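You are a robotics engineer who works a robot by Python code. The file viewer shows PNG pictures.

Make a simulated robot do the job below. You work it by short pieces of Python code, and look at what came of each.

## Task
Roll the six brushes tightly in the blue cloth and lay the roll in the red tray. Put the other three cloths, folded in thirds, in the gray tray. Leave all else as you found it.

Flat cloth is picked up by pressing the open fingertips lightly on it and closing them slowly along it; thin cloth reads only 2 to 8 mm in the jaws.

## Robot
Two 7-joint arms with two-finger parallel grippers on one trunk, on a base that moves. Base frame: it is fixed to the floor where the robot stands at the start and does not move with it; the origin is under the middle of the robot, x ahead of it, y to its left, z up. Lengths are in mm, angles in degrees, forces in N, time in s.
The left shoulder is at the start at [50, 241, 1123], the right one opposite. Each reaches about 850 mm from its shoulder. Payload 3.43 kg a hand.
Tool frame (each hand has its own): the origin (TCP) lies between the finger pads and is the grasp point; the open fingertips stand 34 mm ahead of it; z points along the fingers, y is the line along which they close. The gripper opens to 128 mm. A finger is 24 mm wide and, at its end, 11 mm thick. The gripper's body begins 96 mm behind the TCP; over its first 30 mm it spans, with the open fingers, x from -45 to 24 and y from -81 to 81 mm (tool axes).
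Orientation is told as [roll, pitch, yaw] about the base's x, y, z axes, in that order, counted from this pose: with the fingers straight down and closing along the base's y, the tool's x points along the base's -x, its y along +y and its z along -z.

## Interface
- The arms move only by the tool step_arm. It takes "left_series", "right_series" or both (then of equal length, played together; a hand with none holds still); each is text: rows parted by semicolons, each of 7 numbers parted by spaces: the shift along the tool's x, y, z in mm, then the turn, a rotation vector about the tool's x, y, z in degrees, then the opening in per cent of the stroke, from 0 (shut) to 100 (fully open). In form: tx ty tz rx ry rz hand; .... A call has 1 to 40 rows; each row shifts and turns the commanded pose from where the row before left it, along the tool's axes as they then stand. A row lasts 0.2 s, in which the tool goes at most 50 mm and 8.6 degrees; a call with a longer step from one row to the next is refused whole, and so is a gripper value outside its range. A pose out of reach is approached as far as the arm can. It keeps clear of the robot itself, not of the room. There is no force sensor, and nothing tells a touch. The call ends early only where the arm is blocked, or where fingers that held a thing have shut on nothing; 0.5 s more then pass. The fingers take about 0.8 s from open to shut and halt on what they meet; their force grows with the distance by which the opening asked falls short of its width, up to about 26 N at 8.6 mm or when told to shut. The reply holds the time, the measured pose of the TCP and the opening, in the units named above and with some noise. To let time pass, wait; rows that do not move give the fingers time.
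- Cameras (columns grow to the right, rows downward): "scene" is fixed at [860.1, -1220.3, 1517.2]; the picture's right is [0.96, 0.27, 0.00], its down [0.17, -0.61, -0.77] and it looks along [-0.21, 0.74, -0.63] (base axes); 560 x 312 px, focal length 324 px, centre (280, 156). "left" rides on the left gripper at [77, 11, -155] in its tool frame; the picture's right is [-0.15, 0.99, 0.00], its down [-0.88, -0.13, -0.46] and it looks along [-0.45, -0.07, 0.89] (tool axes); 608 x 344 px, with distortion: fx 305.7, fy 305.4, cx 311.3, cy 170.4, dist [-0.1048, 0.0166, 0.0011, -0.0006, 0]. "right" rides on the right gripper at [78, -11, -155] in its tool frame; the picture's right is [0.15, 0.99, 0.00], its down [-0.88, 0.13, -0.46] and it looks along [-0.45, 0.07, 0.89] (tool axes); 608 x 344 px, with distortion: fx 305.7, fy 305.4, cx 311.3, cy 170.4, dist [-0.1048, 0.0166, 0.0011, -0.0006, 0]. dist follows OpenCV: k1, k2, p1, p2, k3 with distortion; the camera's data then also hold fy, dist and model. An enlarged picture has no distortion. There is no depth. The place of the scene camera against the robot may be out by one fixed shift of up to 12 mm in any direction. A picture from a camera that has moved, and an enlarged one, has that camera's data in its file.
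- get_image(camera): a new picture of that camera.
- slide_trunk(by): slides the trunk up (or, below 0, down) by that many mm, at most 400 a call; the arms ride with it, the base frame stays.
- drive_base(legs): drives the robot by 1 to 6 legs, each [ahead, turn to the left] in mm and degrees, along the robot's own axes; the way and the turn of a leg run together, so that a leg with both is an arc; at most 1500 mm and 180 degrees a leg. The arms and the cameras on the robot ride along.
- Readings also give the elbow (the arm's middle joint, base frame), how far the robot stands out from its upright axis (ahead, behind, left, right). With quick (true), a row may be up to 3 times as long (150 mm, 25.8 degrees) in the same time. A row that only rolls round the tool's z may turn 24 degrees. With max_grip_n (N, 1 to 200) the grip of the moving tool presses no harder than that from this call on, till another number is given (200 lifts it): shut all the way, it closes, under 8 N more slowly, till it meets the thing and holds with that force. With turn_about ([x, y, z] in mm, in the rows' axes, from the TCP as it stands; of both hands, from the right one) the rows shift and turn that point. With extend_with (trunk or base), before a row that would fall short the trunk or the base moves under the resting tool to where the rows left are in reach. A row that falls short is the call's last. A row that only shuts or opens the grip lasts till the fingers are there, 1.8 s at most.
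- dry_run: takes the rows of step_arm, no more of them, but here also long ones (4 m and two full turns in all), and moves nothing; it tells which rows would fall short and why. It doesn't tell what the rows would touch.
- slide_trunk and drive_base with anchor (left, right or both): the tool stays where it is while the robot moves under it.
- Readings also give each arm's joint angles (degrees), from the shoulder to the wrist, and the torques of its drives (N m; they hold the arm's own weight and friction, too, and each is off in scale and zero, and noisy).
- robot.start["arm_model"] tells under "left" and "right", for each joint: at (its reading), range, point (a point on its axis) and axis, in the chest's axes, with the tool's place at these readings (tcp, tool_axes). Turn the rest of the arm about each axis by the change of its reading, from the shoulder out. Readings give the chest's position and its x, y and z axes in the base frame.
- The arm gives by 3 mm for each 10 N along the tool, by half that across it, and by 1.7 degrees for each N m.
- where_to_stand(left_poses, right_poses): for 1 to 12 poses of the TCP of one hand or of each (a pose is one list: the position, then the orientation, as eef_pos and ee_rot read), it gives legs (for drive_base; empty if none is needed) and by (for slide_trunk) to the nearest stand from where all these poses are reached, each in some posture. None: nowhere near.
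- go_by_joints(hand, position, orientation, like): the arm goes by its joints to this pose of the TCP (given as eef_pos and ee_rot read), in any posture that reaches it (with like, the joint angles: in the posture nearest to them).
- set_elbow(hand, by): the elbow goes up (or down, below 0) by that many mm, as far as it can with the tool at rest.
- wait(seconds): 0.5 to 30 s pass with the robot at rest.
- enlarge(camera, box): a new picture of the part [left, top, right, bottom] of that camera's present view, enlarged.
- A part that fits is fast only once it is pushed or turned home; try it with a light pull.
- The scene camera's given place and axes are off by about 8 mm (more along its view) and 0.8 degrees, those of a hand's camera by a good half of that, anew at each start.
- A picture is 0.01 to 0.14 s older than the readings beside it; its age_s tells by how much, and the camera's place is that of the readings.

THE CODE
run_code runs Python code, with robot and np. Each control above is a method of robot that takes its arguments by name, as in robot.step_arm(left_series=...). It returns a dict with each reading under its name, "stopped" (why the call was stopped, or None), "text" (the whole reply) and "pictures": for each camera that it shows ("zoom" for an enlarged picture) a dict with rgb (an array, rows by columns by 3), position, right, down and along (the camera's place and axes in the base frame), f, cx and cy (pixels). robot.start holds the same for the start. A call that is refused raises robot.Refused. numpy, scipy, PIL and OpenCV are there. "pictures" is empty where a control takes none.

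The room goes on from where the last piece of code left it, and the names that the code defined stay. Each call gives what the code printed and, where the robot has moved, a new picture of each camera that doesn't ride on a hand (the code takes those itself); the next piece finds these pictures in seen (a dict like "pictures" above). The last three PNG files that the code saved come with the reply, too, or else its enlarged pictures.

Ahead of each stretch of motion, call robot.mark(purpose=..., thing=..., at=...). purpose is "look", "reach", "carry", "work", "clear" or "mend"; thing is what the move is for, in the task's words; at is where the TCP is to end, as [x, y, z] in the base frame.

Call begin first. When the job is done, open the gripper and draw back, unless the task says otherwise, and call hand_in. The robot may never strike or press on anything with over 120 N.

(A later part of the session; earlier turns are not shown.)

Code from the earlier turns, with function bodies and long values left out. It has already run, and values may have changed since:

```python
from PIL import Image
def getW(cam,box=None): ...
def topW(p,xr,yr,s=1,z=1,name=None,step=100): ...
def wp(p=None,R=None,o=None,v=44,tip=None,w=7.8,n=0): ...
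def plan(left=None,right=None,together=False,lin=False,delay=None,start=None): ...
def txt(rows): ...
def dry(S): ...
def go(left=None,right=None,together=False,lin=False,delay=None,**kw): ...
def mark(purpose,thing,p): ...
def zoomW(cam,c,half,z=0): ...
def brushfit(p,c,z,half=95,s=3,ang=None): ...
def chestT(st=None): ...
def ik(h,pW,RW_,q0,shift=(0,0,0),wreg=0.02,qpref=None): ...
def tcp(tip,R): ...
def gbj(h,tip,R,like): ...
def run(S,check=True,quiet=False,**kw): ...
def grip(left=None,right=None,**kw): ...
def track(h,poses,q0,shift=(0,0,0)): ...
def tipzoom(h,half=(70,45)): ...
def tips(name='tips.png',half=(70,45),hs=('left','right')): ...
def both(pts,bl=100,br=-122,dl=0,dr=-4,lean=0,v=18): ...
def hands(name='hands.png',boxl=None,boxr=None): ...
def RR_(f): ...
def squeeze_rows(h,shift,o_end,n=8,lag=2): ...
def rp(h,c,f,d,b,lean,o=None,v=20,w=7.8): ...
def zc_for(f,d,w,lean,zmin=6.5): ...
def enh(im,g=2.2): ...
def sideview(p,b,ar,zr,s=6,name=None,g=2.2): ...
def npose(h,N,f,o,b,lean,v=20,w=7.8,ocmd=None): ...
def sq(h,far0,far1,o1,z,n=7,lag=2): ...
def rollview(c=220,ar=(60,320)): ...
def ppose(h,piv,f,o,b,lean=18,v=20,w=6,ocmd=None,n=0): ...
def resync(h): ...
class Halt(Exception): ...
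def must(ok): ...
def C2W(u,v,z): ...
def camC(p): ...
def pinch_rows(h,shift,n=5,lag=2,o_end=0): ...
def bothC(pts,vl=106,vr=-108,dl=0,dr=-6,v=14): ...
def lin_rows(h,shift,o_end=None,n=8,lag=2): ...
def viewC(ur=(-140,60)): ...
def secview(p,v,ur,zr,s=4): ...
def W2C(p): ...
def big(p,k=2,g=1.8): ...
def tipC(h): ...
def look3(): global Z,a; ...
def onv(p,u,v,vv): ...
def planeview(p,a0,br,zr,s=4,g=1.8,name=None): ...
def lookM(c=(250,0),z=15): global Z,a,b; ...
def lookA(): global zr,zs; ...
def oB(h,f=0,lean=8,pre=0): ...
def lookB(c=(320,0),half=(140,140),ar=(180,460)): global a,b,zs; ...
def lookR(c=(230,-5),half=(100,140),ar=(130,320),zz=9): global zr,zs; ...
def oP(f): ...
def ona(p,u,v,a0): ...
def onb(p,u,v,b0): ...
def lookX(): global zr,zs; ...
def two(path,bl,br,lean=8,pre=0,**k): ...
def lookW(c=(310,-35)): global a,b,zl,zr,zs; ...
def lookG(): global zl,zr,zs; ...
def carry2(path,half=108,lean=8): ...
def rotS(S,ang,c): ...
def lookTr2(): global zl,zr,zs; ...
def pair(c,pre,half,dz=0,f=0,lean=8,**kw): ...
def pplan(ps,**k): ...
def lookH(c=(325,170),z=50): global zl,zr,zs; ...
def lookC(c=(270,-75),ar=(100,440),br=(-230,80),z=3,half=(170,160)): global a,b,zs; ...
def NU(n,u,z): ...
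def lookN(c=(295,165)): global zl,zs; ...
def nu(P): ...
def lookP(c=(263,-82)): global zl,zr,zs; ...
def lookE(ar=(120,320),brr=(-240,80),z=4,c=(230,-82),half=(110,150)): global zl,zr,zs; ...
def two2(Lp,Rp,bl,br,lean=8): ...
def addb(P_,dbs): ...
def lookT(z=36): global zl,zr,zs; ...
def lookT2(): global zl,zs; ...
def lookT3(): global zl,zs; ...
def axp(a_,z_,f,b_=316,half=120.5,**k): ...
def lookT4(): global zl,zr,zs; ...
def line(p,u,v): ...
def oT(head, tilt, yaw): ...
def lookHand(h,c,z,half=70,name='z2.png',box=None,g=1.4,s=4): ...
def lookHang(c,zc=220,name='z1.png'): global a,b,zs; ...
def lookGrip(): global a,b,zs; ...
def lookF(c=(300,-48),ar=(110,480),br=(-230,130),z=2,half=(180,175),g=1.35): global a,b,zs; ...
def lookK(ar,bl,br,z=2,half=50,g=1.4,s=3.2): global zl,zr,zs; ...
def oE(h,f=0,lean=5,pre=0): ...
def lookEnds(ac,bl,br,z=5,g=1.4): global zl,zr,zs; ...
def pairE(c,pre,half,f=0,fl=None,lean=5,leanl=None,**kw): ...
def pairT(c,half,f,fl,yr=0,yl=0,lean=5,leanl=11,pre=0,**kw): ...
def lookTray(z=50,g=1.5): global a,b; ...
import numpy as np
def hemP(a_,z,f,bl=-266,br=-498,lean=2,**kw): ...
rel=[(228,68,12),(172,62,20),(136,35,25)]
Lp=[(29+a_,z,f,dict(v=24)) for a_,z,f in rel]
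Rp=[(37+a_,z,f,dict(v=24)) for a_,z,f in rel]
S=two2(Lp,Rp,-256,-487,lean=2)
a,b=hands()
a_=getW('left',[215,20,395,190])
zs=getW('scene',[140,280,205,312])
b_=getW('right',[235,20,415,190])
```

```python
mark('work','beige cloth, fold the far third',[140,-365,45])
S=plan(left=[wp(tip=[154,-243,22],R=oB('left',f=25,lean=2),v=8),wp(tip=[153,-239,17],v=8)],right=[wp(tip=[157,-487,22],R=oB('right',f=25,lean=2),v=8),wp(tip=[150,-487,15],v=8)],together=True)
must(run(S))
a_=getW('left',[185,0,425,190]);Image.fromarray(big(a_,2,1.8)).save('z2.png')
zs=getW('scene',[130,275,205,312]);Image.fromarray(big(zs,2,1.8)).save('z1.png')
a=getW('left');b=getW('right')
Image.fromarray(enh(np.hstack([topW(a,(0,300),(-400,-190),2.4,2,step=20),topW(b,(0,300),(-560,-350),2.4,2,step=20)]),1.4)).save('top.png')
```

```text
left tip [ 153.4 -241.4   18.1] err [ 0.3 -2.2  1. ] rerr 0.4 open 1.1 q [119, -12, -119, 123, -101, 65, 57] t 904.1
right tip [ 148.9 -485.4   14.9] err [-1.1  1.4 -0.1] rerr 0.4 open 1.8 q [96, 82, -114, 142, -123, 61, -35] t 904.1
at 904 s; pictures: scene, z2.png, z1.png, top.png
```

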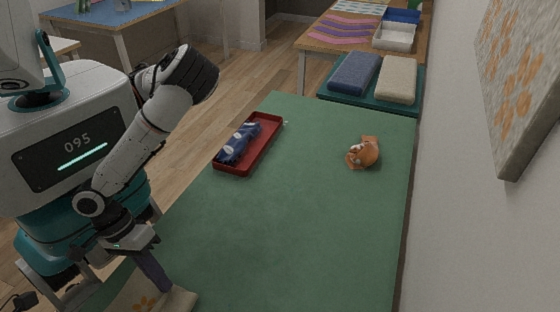

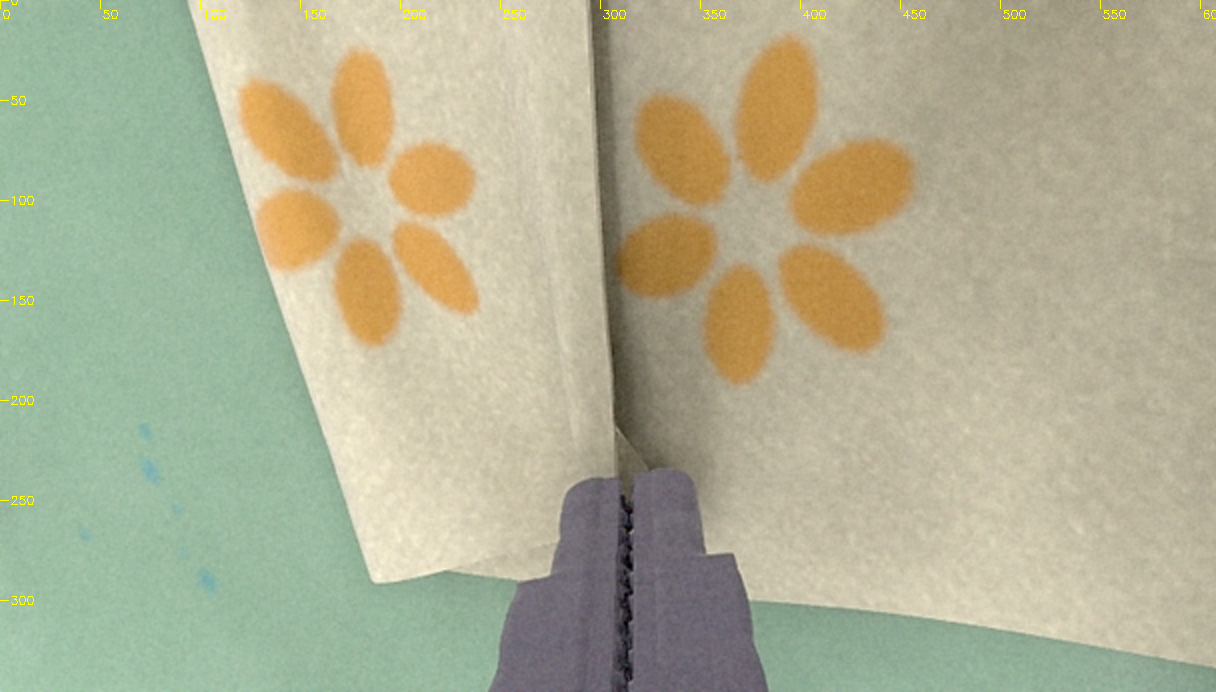

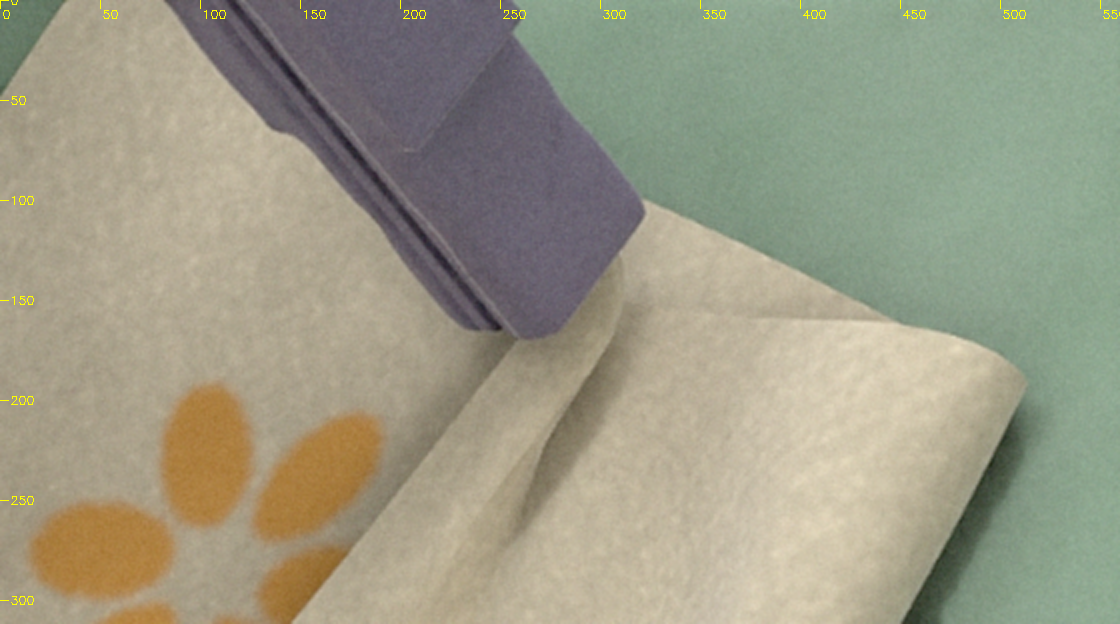

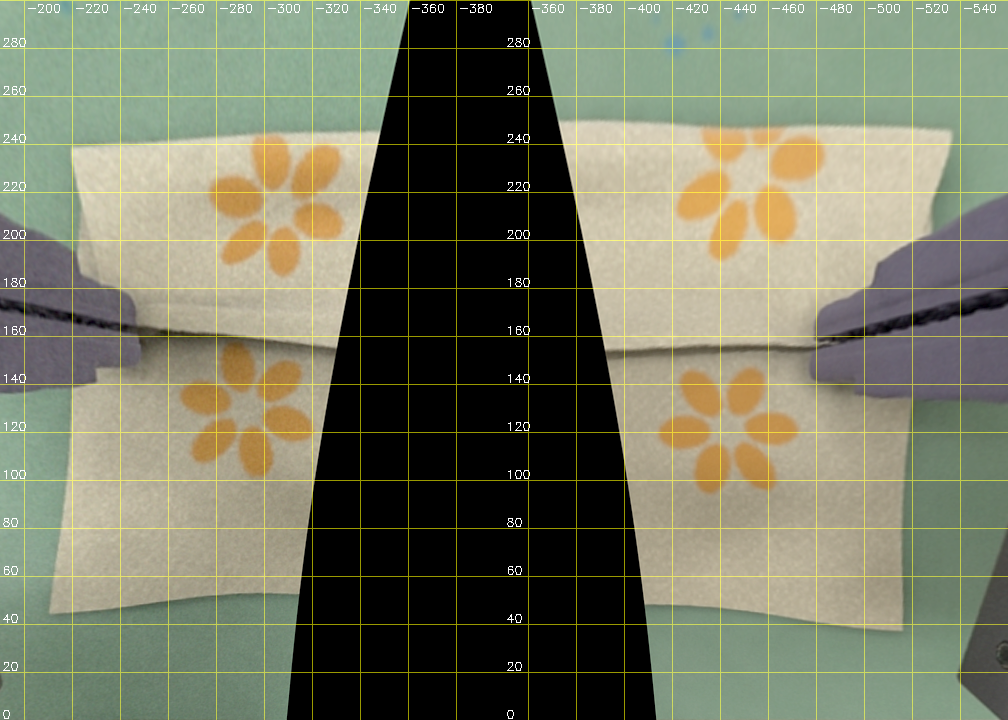

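```python
mark('clear','beige cloth',[95,-370,75])
S={'left':lin_rows('left',[-3,-3,0],15,n=3,lag=1),'right':lin_rows('right',[-3,0,2],15,n=3,lag=1)}
must(run(S,check=False,quiet=True))
S=plan(left=[wp(tip=[132,-242,15],v=10),wp(tip=[112,-246,22],v=14),wp(tip=[85,-250,45],R=oB('left',f=10,lean=2),v=24)],right=[wp(tip=[132,-487,17],v=10),wp(tip=[112,-486,24],v=14),wp(tip=[78,-484,45],R=oB('right',f=10,lean=2),v=24)],together=True)
must(run(S))
zs=getW('scene',[110,265,215,312]);Image.fromarray(big(zs,2,1.8)).save('z1.png')
a,b=hands()
Image.fromarray(enh(np.hstack([topW(a,(0,300),(-400,-190),2.4,2,step=20),topW(b,(0,300),(-560,-350),2.4,2,step=20)]),1.4)).save('top.png')
```

```text
NOT RUN: left hand would fall short: row 4 (row 4: the arm would meet the robot's body; short by 5.0 mm and 0.0 degrees; another posture of the arm reaches the last pose; with extend_with the robot looks for a place from which the rows are in reach)
right hand would fall short: row 2, 3, 4 (row 2: joint 4 at its end (1 is at the shoulder); short by 3.0 mm and 0.0 degrees; the last pose is in reach with the trunk moved by 50.0 mm; with extend_with the robot looks for a place from which the rows are in reach)
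Traceback (most recent call last):
  File "code354", line 5, in <module>
    must(run(S))
    ~~~~^^^^^^^^
  File "code58", line 4, in must
    if not ok: raise Halt('stopped')
               ^^^^^^^^^^^^^^^^^^^^^
Halt: stopped
at 905 s; pictures: scene
```

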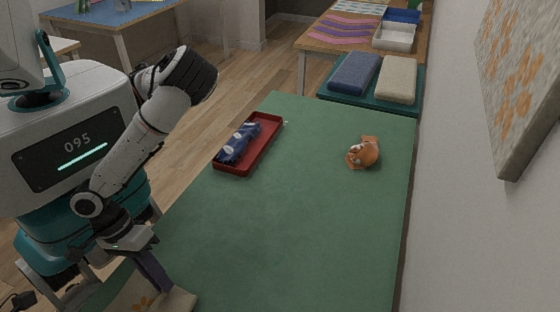

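```python
def P2(l,r,f,lean=2,**kw): return wp(tip=l,R=oB('left',f=f,lean=lean),**kw),wp(tip=r,R=oB('right',f=f,lean=lean),**kw)
S=pplan([P2([134,-242,14],[134,-487,16],17,v=10,w=4),P2([114,-245,20],[114,-486,22],10,v=14,w=5),P2([80,-250,40],[72,-484,40],2,v=24)])
print(dry(S))
must(run(S))
zs=getW('scene',[110,265,215,312]);Image.fromarray(big(zs,2,1.8)).save('z1.png')
a,b=hands()
Image.fromarray(enh(np.hstack([topW(a,(0,300),(-400,-190),2.4,2,step=20),topW(b,(0,300),(-560,-350),2.4,2,step=20)]),1.4)).save('top.png')
```

```text
every row is in reach
left tip [  80.4 -249.8   40. ] err [0.4 0.2 0. ] rerr 0.2 open 15.0 q [114, -2, -109, 119, -80, 61, 38] t 907.7
right tip [  71.8 -484.3   39.9] err [-0.3 -0.3 -0.1] rerr 0.2 open 14.7 q [106, 78, -111, 139, -92, 81, -42] t 907.7
at 908 s; pictures: scene, z1.png, hands.png, top.png
```

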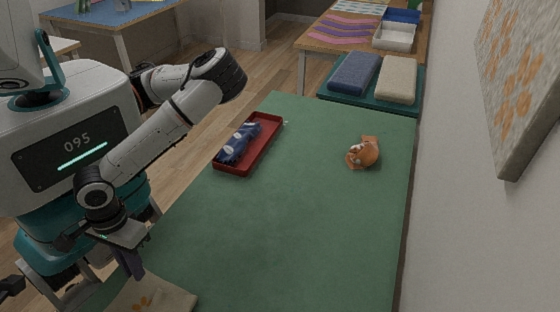

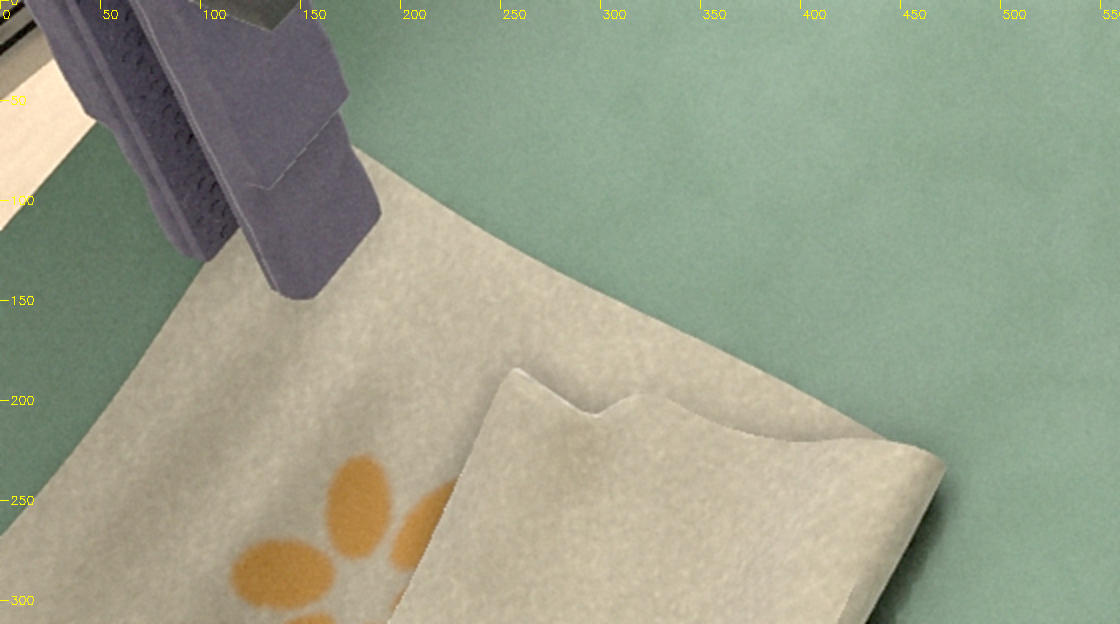

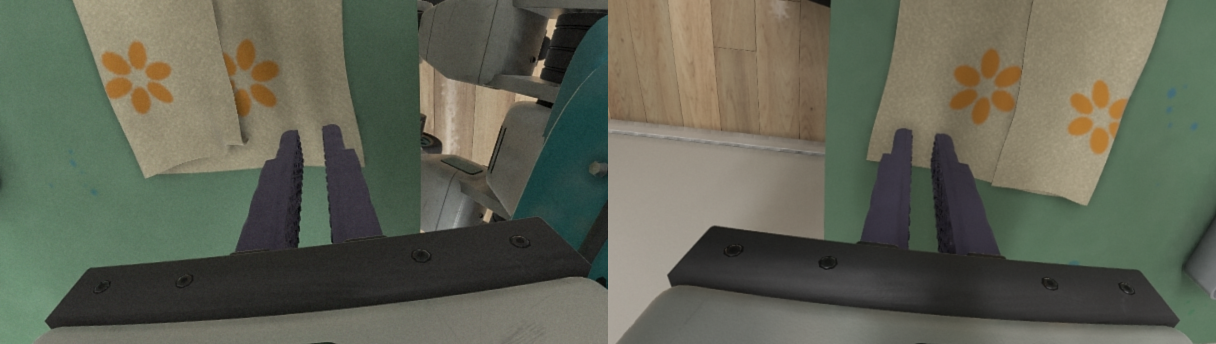

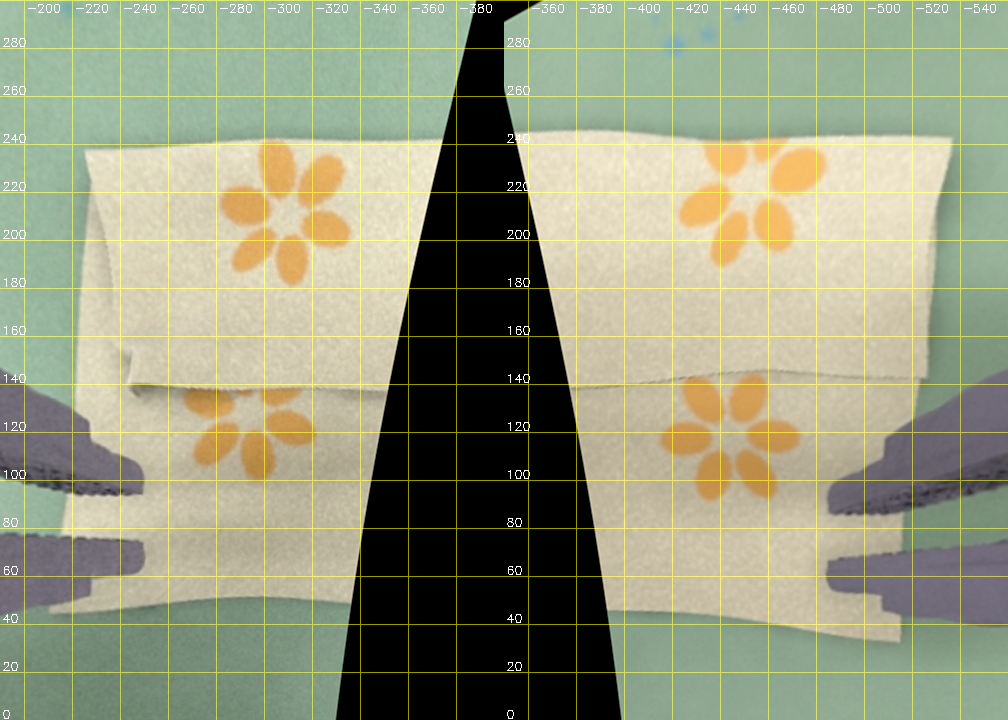

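```python
a_=getW('left',[150,110,280,190]);Image.fromarray(big(a_,2,1.9)).save('z2.png')
zs=getW('scene',[150,283,200,310]);Image.fromarray(big(zs,2,1.9)).save('z1.png')
Image.fromarray(enh(topW(a_,(110,250),(-300,-200),6,4,step=10),1.6)).save('top.png')
```

```text
at 908 s; pictures: z2.png, z1.png, top.png
```

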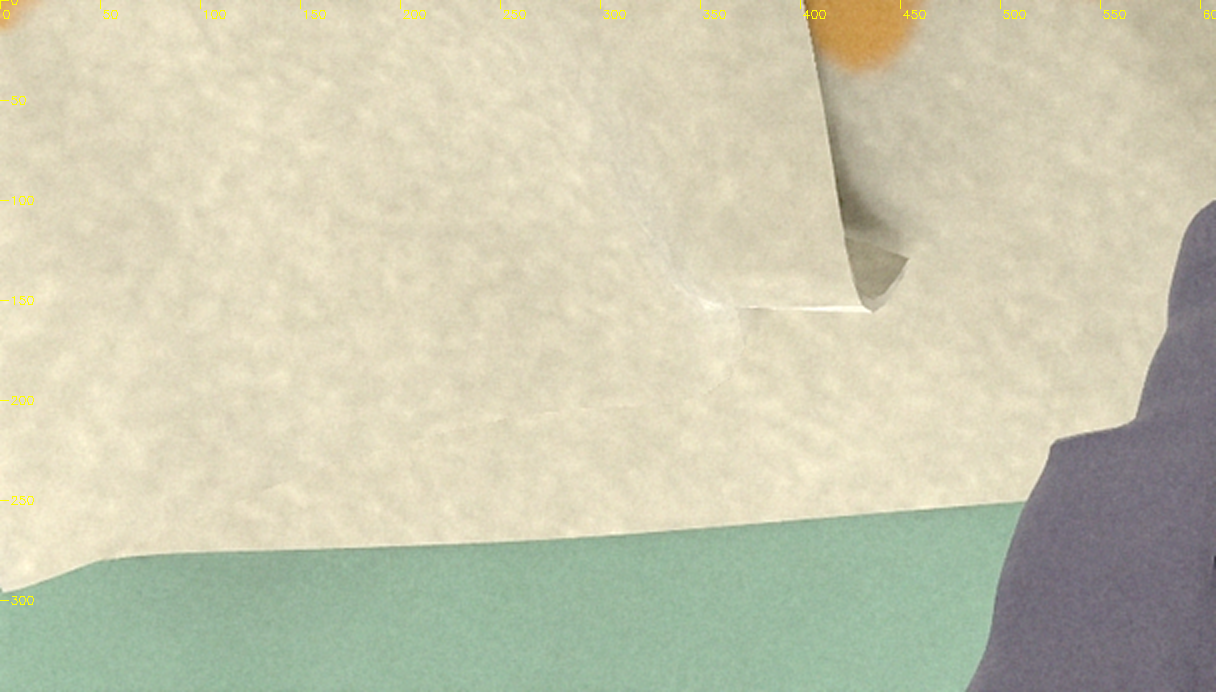

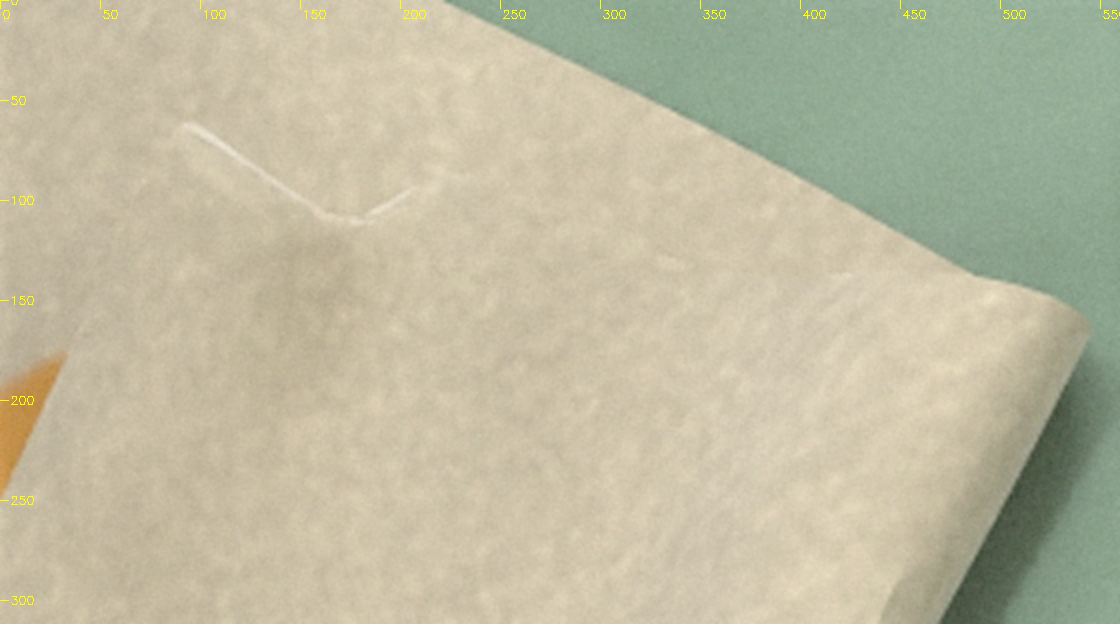

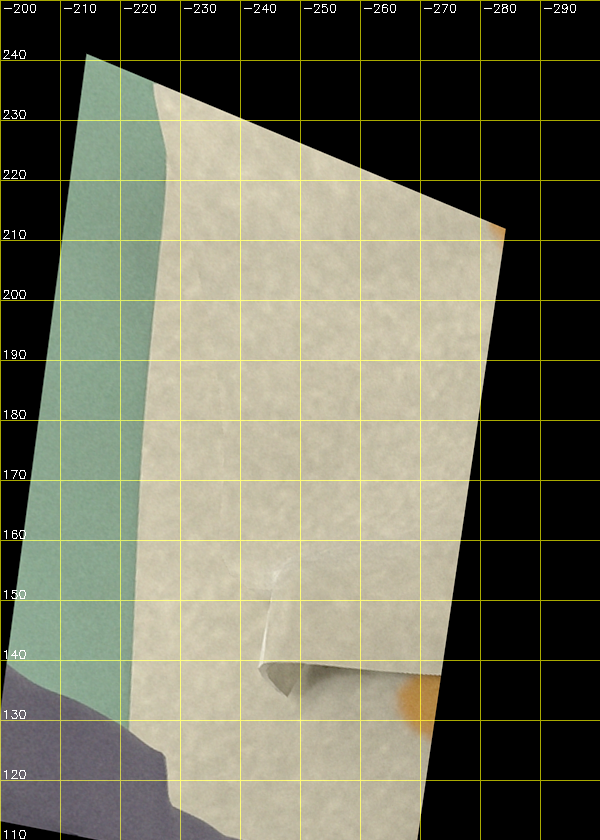

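```python
mark('mend','beige cloth, turn out the curled corner',[128,-225,41])
Rl=oB('left',f=10,lean=2)
S=plan(left=[wp(tip=[108,-274,20],R=Rl,o=0,v=20),wp(tip=[125,-274,7],v=12),wp(tip=[133,-256,6.8],v=8),wp(tip=[136,-224,6.8],v=10),wp(tip=[112,-222,24],v=20),wp(tip=[66,-254,36],R=oB('left',f=1.2,lean=2),o=32,v=24)],
 right=[wp(tip=[54,-472,36],R=oB('right',f=1.2,lean=2),o=32,v=10)])
print(dry(S))
must(run(S))
zs=getW('scene',[110,265,215,312]);Image.fromarray(big(zs,2,1.8)).save('z1.png')
a,b=hands()
Image.fromarray(enh(np.hstack([topW(a,(0,300),(-400,-190),2.4,2,step=20),topW(b,(0,300),(-560,-350),2.4,2,step=20)]),1.4)).save('top.png')
```

```text
every row is in reach
left tip [  66.7 -254.    35.9] err [ 0.6  0.  -0.1] rerr 0.3 open 31.8 q [114, -4, -109, 119, -80, 60, 40] t 911.1
right tip [  53.9 -472.5   35.4] err [ 0.1 -0.6 -0.6] rerr 0.2 open 31.8 q [105, 78, -112, 143, -93, 81, -38] t 911.1
at 911 s; pictures: scene, z1.png, hands.png, top.png
```

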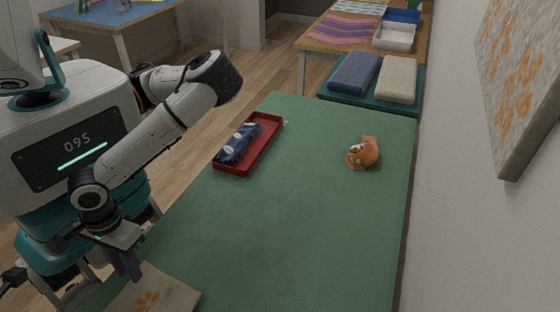

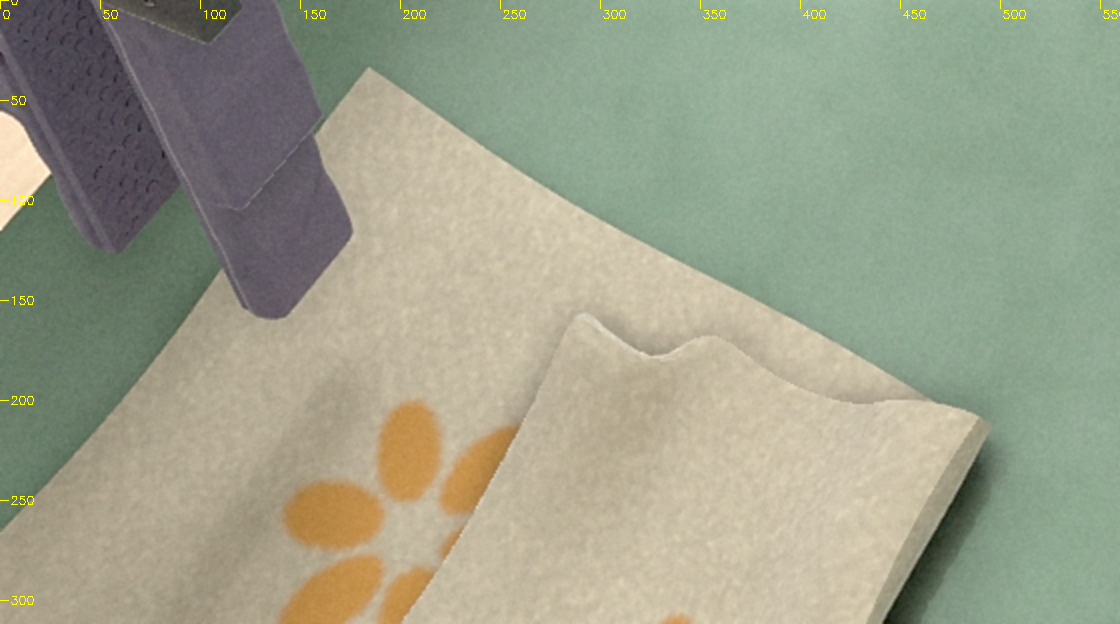

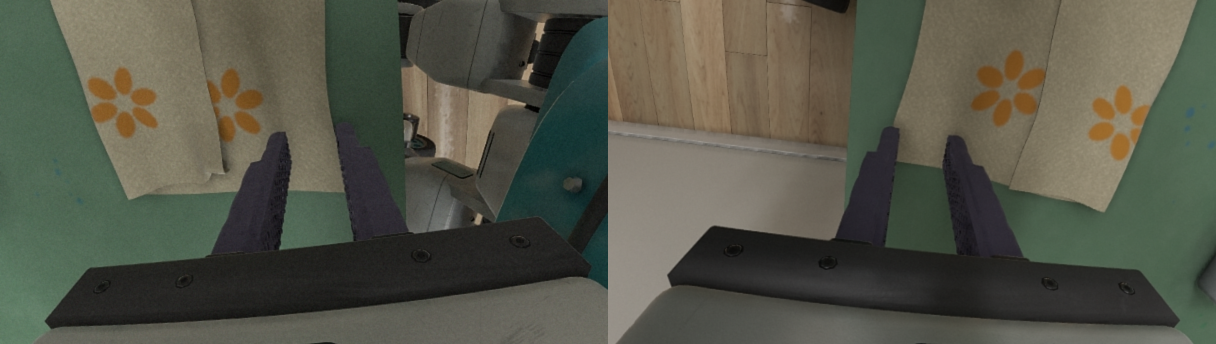

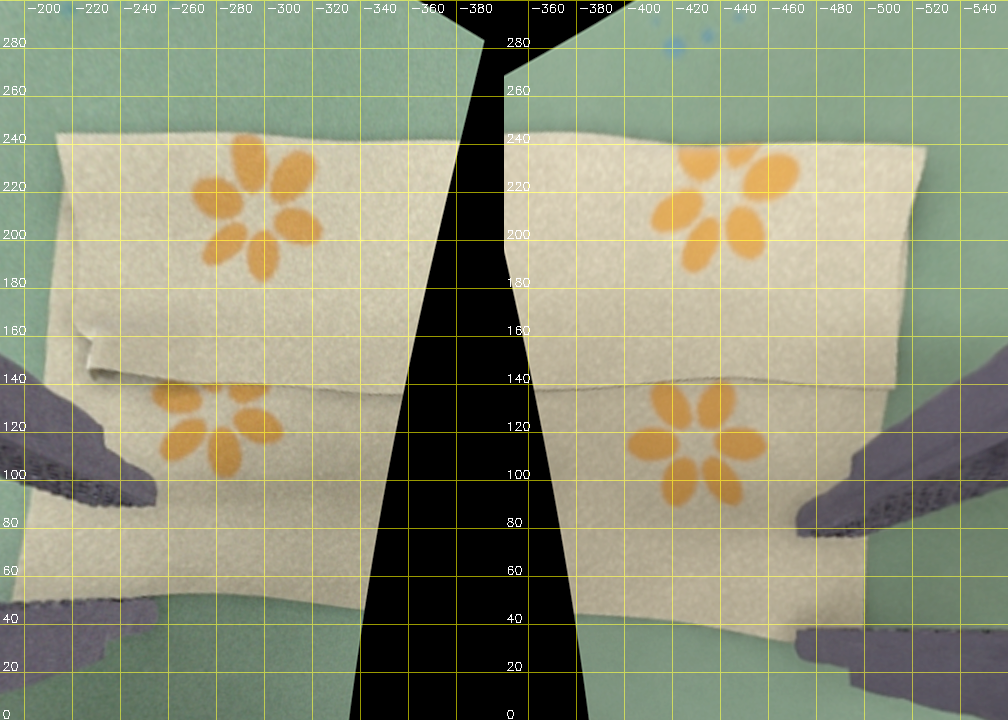

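```python
zl=getW('left',[230,60,420,215]);zr=getW('right',[210,60,400,215])
Image.fromarray(enh(np.hstack([topW(zl,(20,110),(-310,-190),5,1.5,step=10),topW(zr,(20,110),(-520,-400),5,1.5,step=10)]),1.4)).save('top.png')
```

```text
at 911 s; pictures: top.png
```

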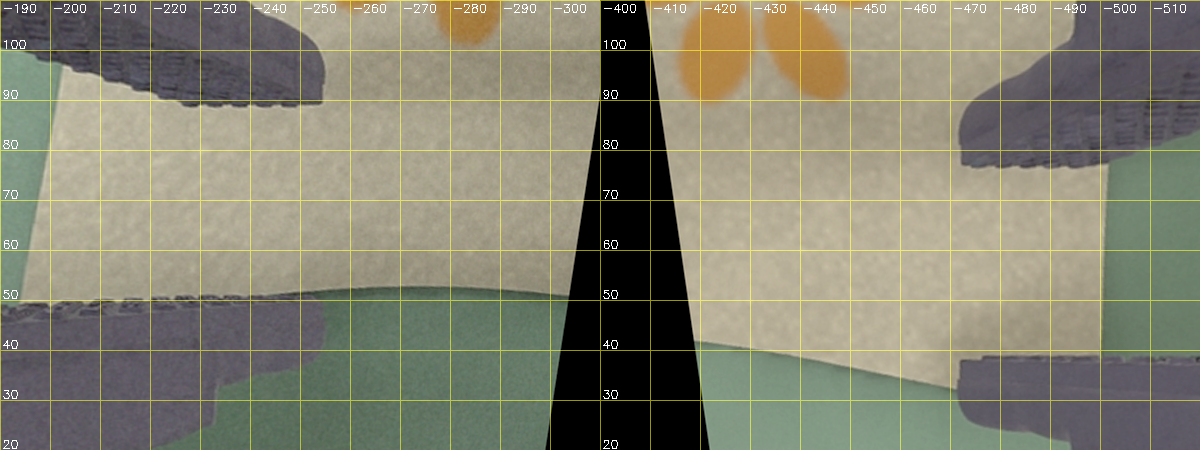

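```python
mark('reach','beige cloth, near hem',[57,-348,37])
Rl=oB('left',f=1.0,lean=1.5,pre=3);Rr=oB('right',f=1.0,lean=1.5,pre=-9)
S=plan(left=[wp(tip=[64.5,-242,13],R=Rl,v=16),wp(tip=[64.5,-242,1.8],v=8)],right=[wp(tip=[49,-457,13],R=Rr,v=16),wp(tip=[49,-457,2.5],v=8)],together=True)
print(dry(S))
must(run(S))
lookK((10,110),-242,-457,z=2,half=60)
```

```text
every row is in reach
left tip [  64.9 -242.1    3.7] err [ 0.3 -0.1  1.9] rerr 0.2 open 32.0 q [111, -5, -114, 120, -85, 57, 46] t 912.4
right tip [  49.7 -457.4    4.7] err [ 0.7 -0.3  2.2] rerr 0.3 open 31.8 q [99, 73, -114, 144, -101, 77, -23] t 912.4
at 912 s; pictures: scene, hands.png, top.png
```

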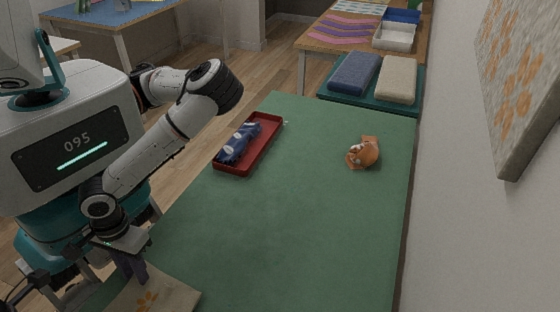

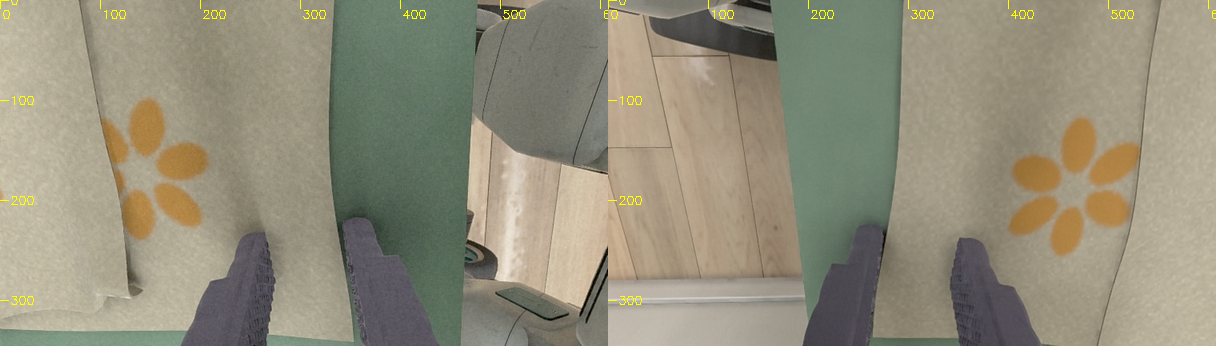

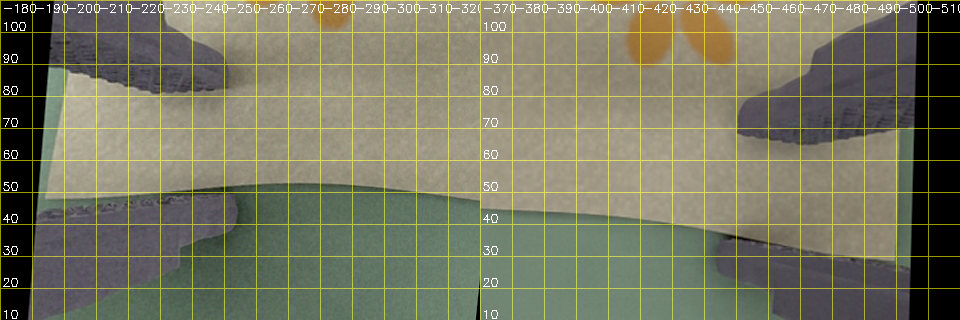

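```python
mark('work','beige cloth, pinch its near hem',[64,-348,37])
S={'left':pinch_rows('left',[7,0.4,0],n=6),'right':pinch_rows('right',[7,-1.1,0],n=6)}
must(run(S,check=False))
a_=getW('left',[245,80,385,200]);b_=getW('right',[240,80,380,200])
Image.fromarray(big(a_,2,1.7)).save('z1.png');Image.fromarray(big(b_,2,1.7)).save('z2.png')
```

```text
left tip [  70.9 -242.5    4.1] err [-0.7 -0.8  2.3] rerr 0.3 open 2.6 q [112, -4, -114, 120, -84, 57, 44] t 915.0
right tip [  54.5 -457.1    4.6] err [-1.4  1.   2.1] rerr 0.2 open 2.6 q [102, 72, -116, 143, -100, 76, -23] t 915.0
at 915 s; pictures: scene, z1.png, z2.png
```

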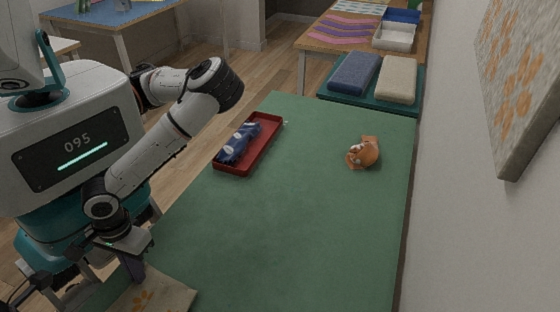

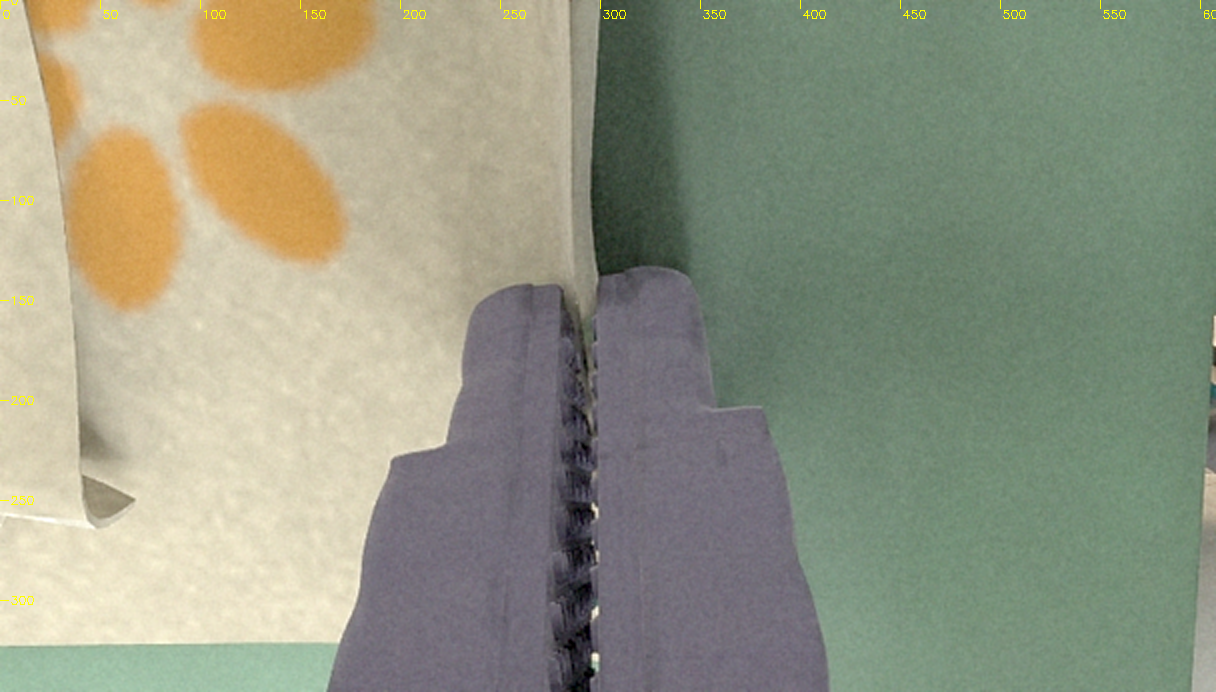

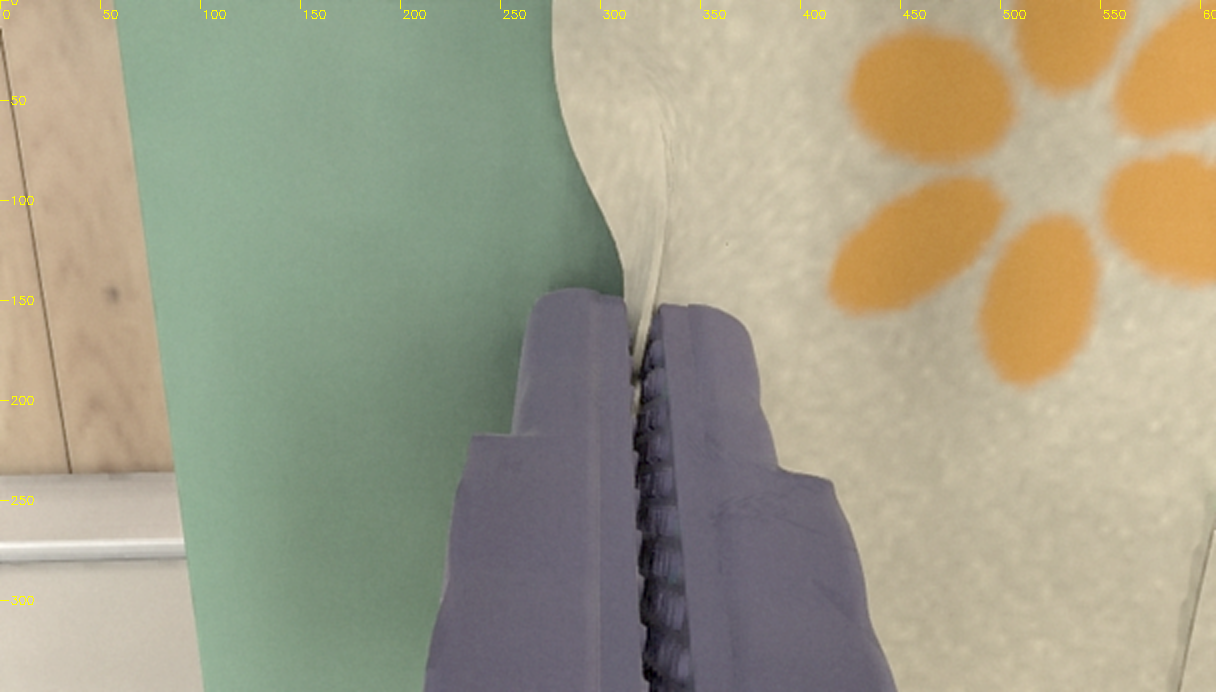

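```python
mark('work','beige cloth, fold the near third',[232,-362,50])
def P3(l,r,f,pl=0,pr=0,lean=2,**kw): return wp(tip=l,R=oB('left',f=f,lean=lean,pre=pl),**kw),wp(tip=r,R=oB('right',f=f,lean=lean,pre=pr),**kw)
S=pplan([P3([77,-243,36],[63,-458,36],-2,1,-7,v=16),P3([118,-246,66],[105,-461,68],-10,-2,-4,v=24),P3([166,-251,64],[154,-466,66],-20,-3,-3,v=24),P3([202,-254,40],[191,-469,41],-28,-3,-3,v=20),P3([218,-255,21],[208,-470,21],-30,-3,-3,v=12)])
print(dry(S))
must(run(S))
zs=getW('scene',[110,255,225,312]);Image.fromarray(big(zs,2,1.8)).save('z1.png')
a,b=hands()
Image.fromarray(enh(np.hstack([topW(a,(60,300),(-400,-180),2.4,5,step=20),topW(b,(60,300),(-560,-340),2.4,5,step=20)]),1.4)).save('top.png')
```

```text
every row is in reach
left tip [ 219.3 -255.4   21.1] err [ 1.3 -0.5  0.1] rerr 0.3 open 2.6 q [90, 6, -105, 66, -54, 86, -25] t 918.1
right tip [ 207.4 -470.6   20.5] err [-0.7 -0.7 -0.4] rerr 0.2 open 2.6 q [93, 31, -110, 71, -65, 99, -62] t 918.1
at 918 s; pictures: scene, z1.png, hands.png, top.png
```

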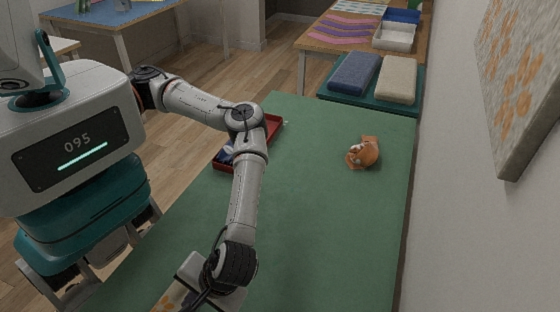

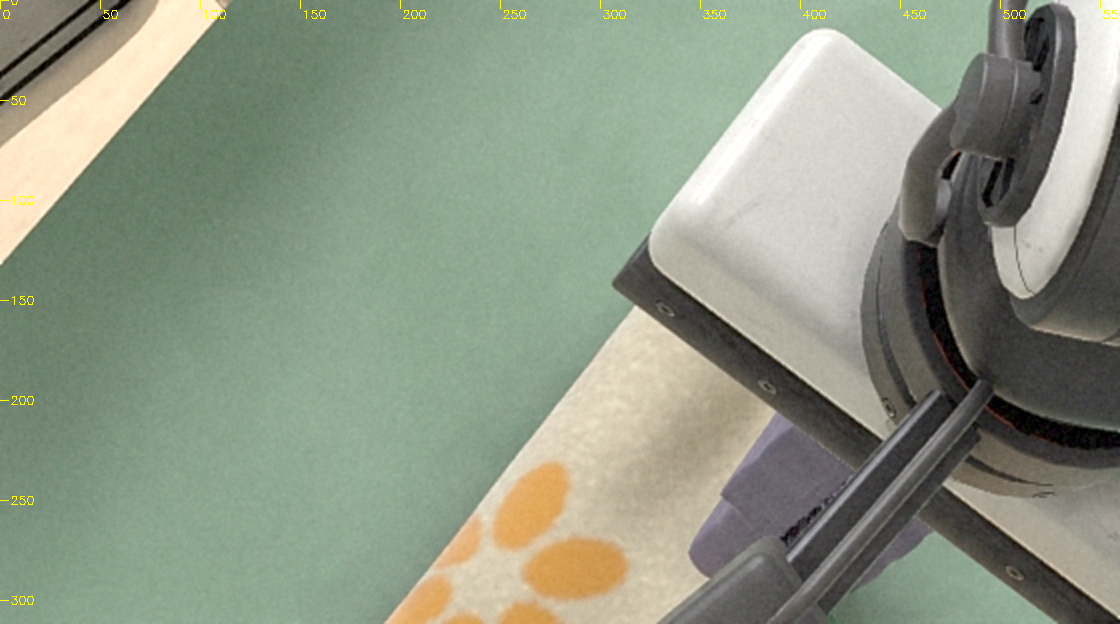

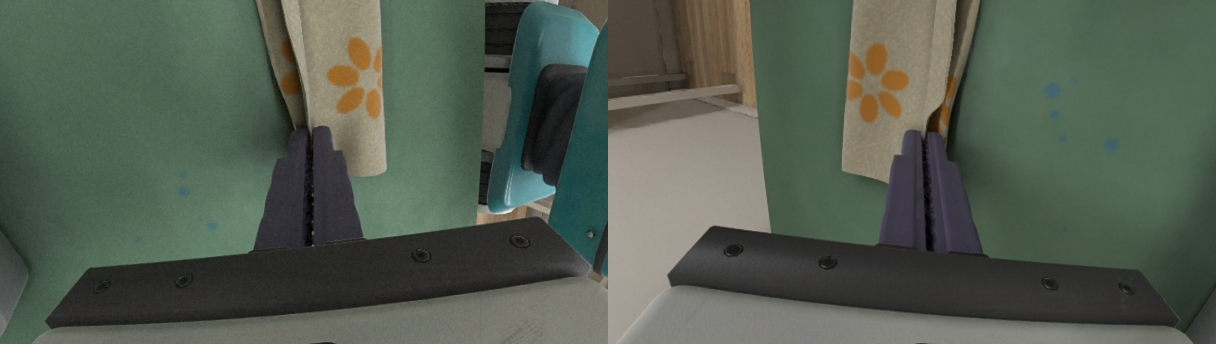

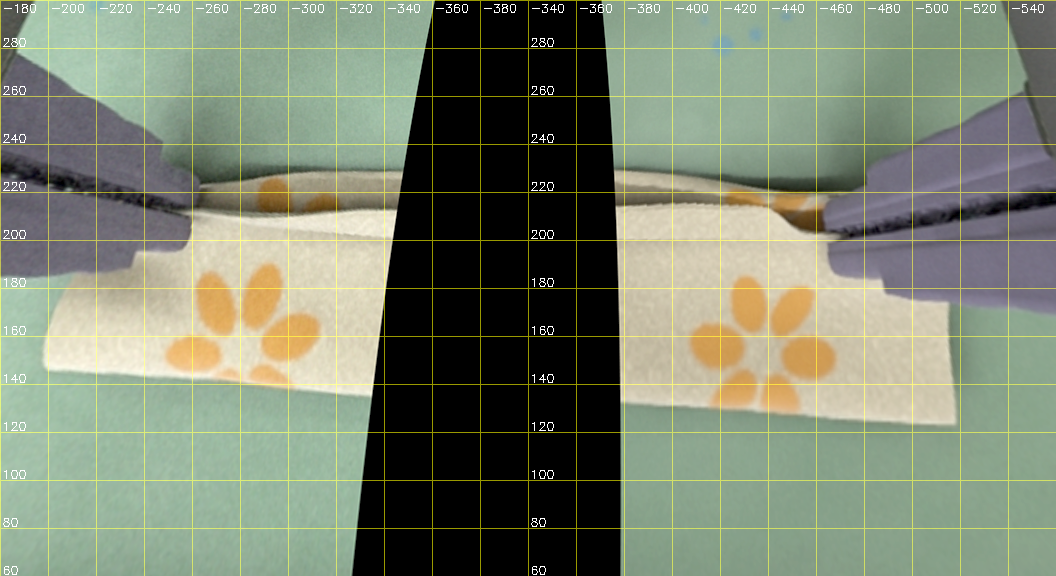

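```python
mark('work','beige cloth, fold the near third',[197,-362,50])
S=pplan([P3([196,-254,28],[193,-469,27],-28,-3,-3,v=12),P3([181,-254,22],[182,-469,22],-28,-2,-2,v=10)])
must(run(S))
zs=getW('scene',[110,255,225,312]);Image.fromarray(big(zs,2,1.8)).save('z1.png')
a,b=hands()
Image.fromarray(enh(np.hstack([topW(a,(60,300),(-400,-180),2.4,5,step=20),topW(b,(60,300),(-560,-340),2.4,5,step=20)]),1.4)).save('top.png');print(a['position'],b['position'])
```

```text
left tip [ 182.4 -254.    21.5] err [ 1.4 -0.2 -0.5] rerr 0.2 open 2.6 q [93, 9, -107, 79, -55, 79, -16] t 919.7
right tip [ 181.9 -469.6   21.1] err [-0.  -0.6 -0.9] rerr 0.3 open 2.6 q [96, 36, -112, 82, -66, 96, -58] t 919.7
[ 260.58469872 -326.18975811  196.38445777] [ 263.98374809 -400.10529214  200.69477945]
at 920 s; pictures: scene, z1.png, hands.png, top.png
```

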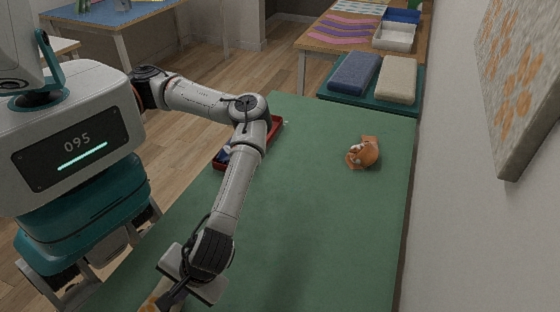

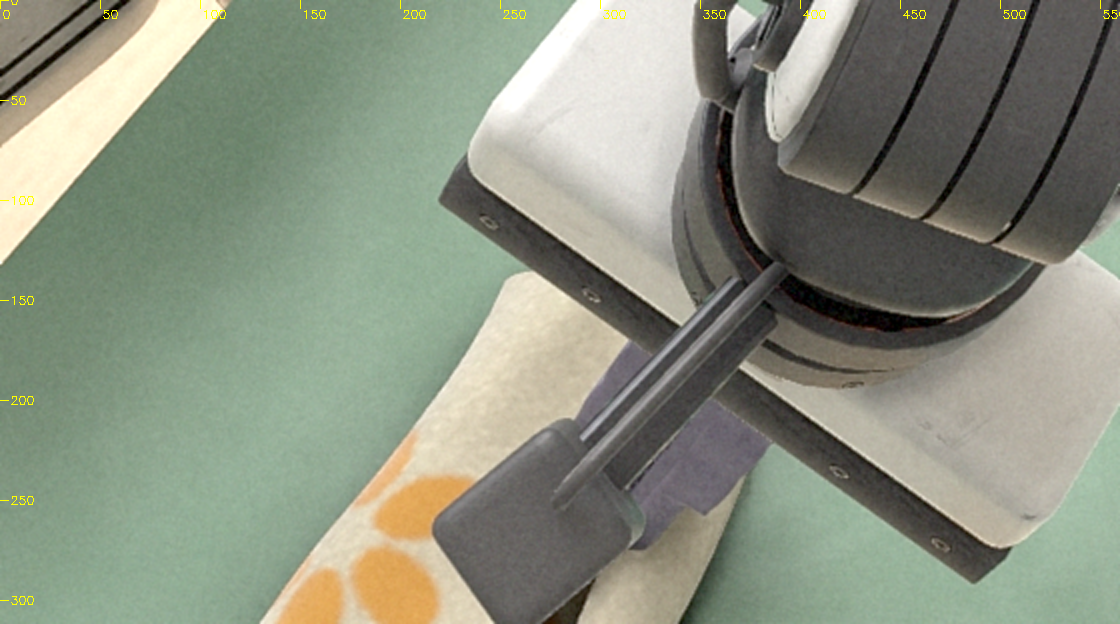

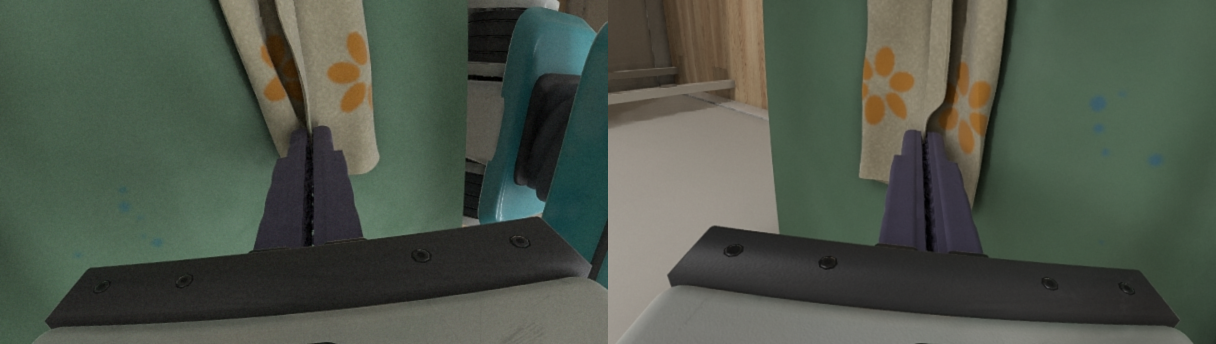

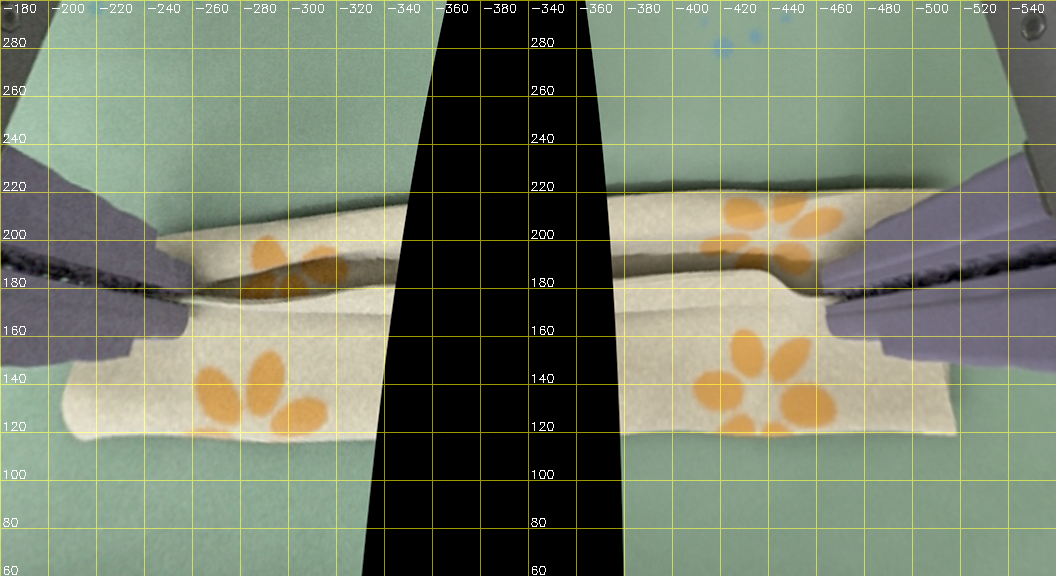

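```python
mark('mend','beige cloth, lay the near third anew',[125,-358,90])
S=pplan([P3([168,-253,44],[172,-468,46],-22,0,0,v=14),P3([135,-251,57],[146,-466,62],-13,2,2,v=14),P3([110,-250,55],[124,-465,64],-6,3,3,v=14)])
must(run(S))
zs=getW('scene',[110,255,225,312]);Image.fromarray(big(zs,2,1.8)).save('z1.png')
a,b=hands()
Image.fromarray(enh(np.hstack([topW(a,(60,300),(-400,-180),2.4,5,step=20),topW(b,(60,300),(-560,-340),2.4,5,step=20)]),1.4)).save('top.png');print(a['position'],b['position'])
```

```text
left tip [ 110.3 -249.7   55. ] err [0.3 0.2 0. ] rerr 0.3 open 2.6 q [112, 6, -110, 112, -69, 62, 23] t 921.9
right tip [ 124.  -465.8   63.7] err [ 0.  -0.8 -0.3] rerr 0.2 open 2.6 q [107, 59, -109, 122, -79, 85, -45] t 921.9
[ 122.60044155 -318.69488599  247.29503062] [ 126.41102106 -392.93698979  259.6931015 ]
at 922 s; pictures: scene, z1.png, hands.png, top.png
```

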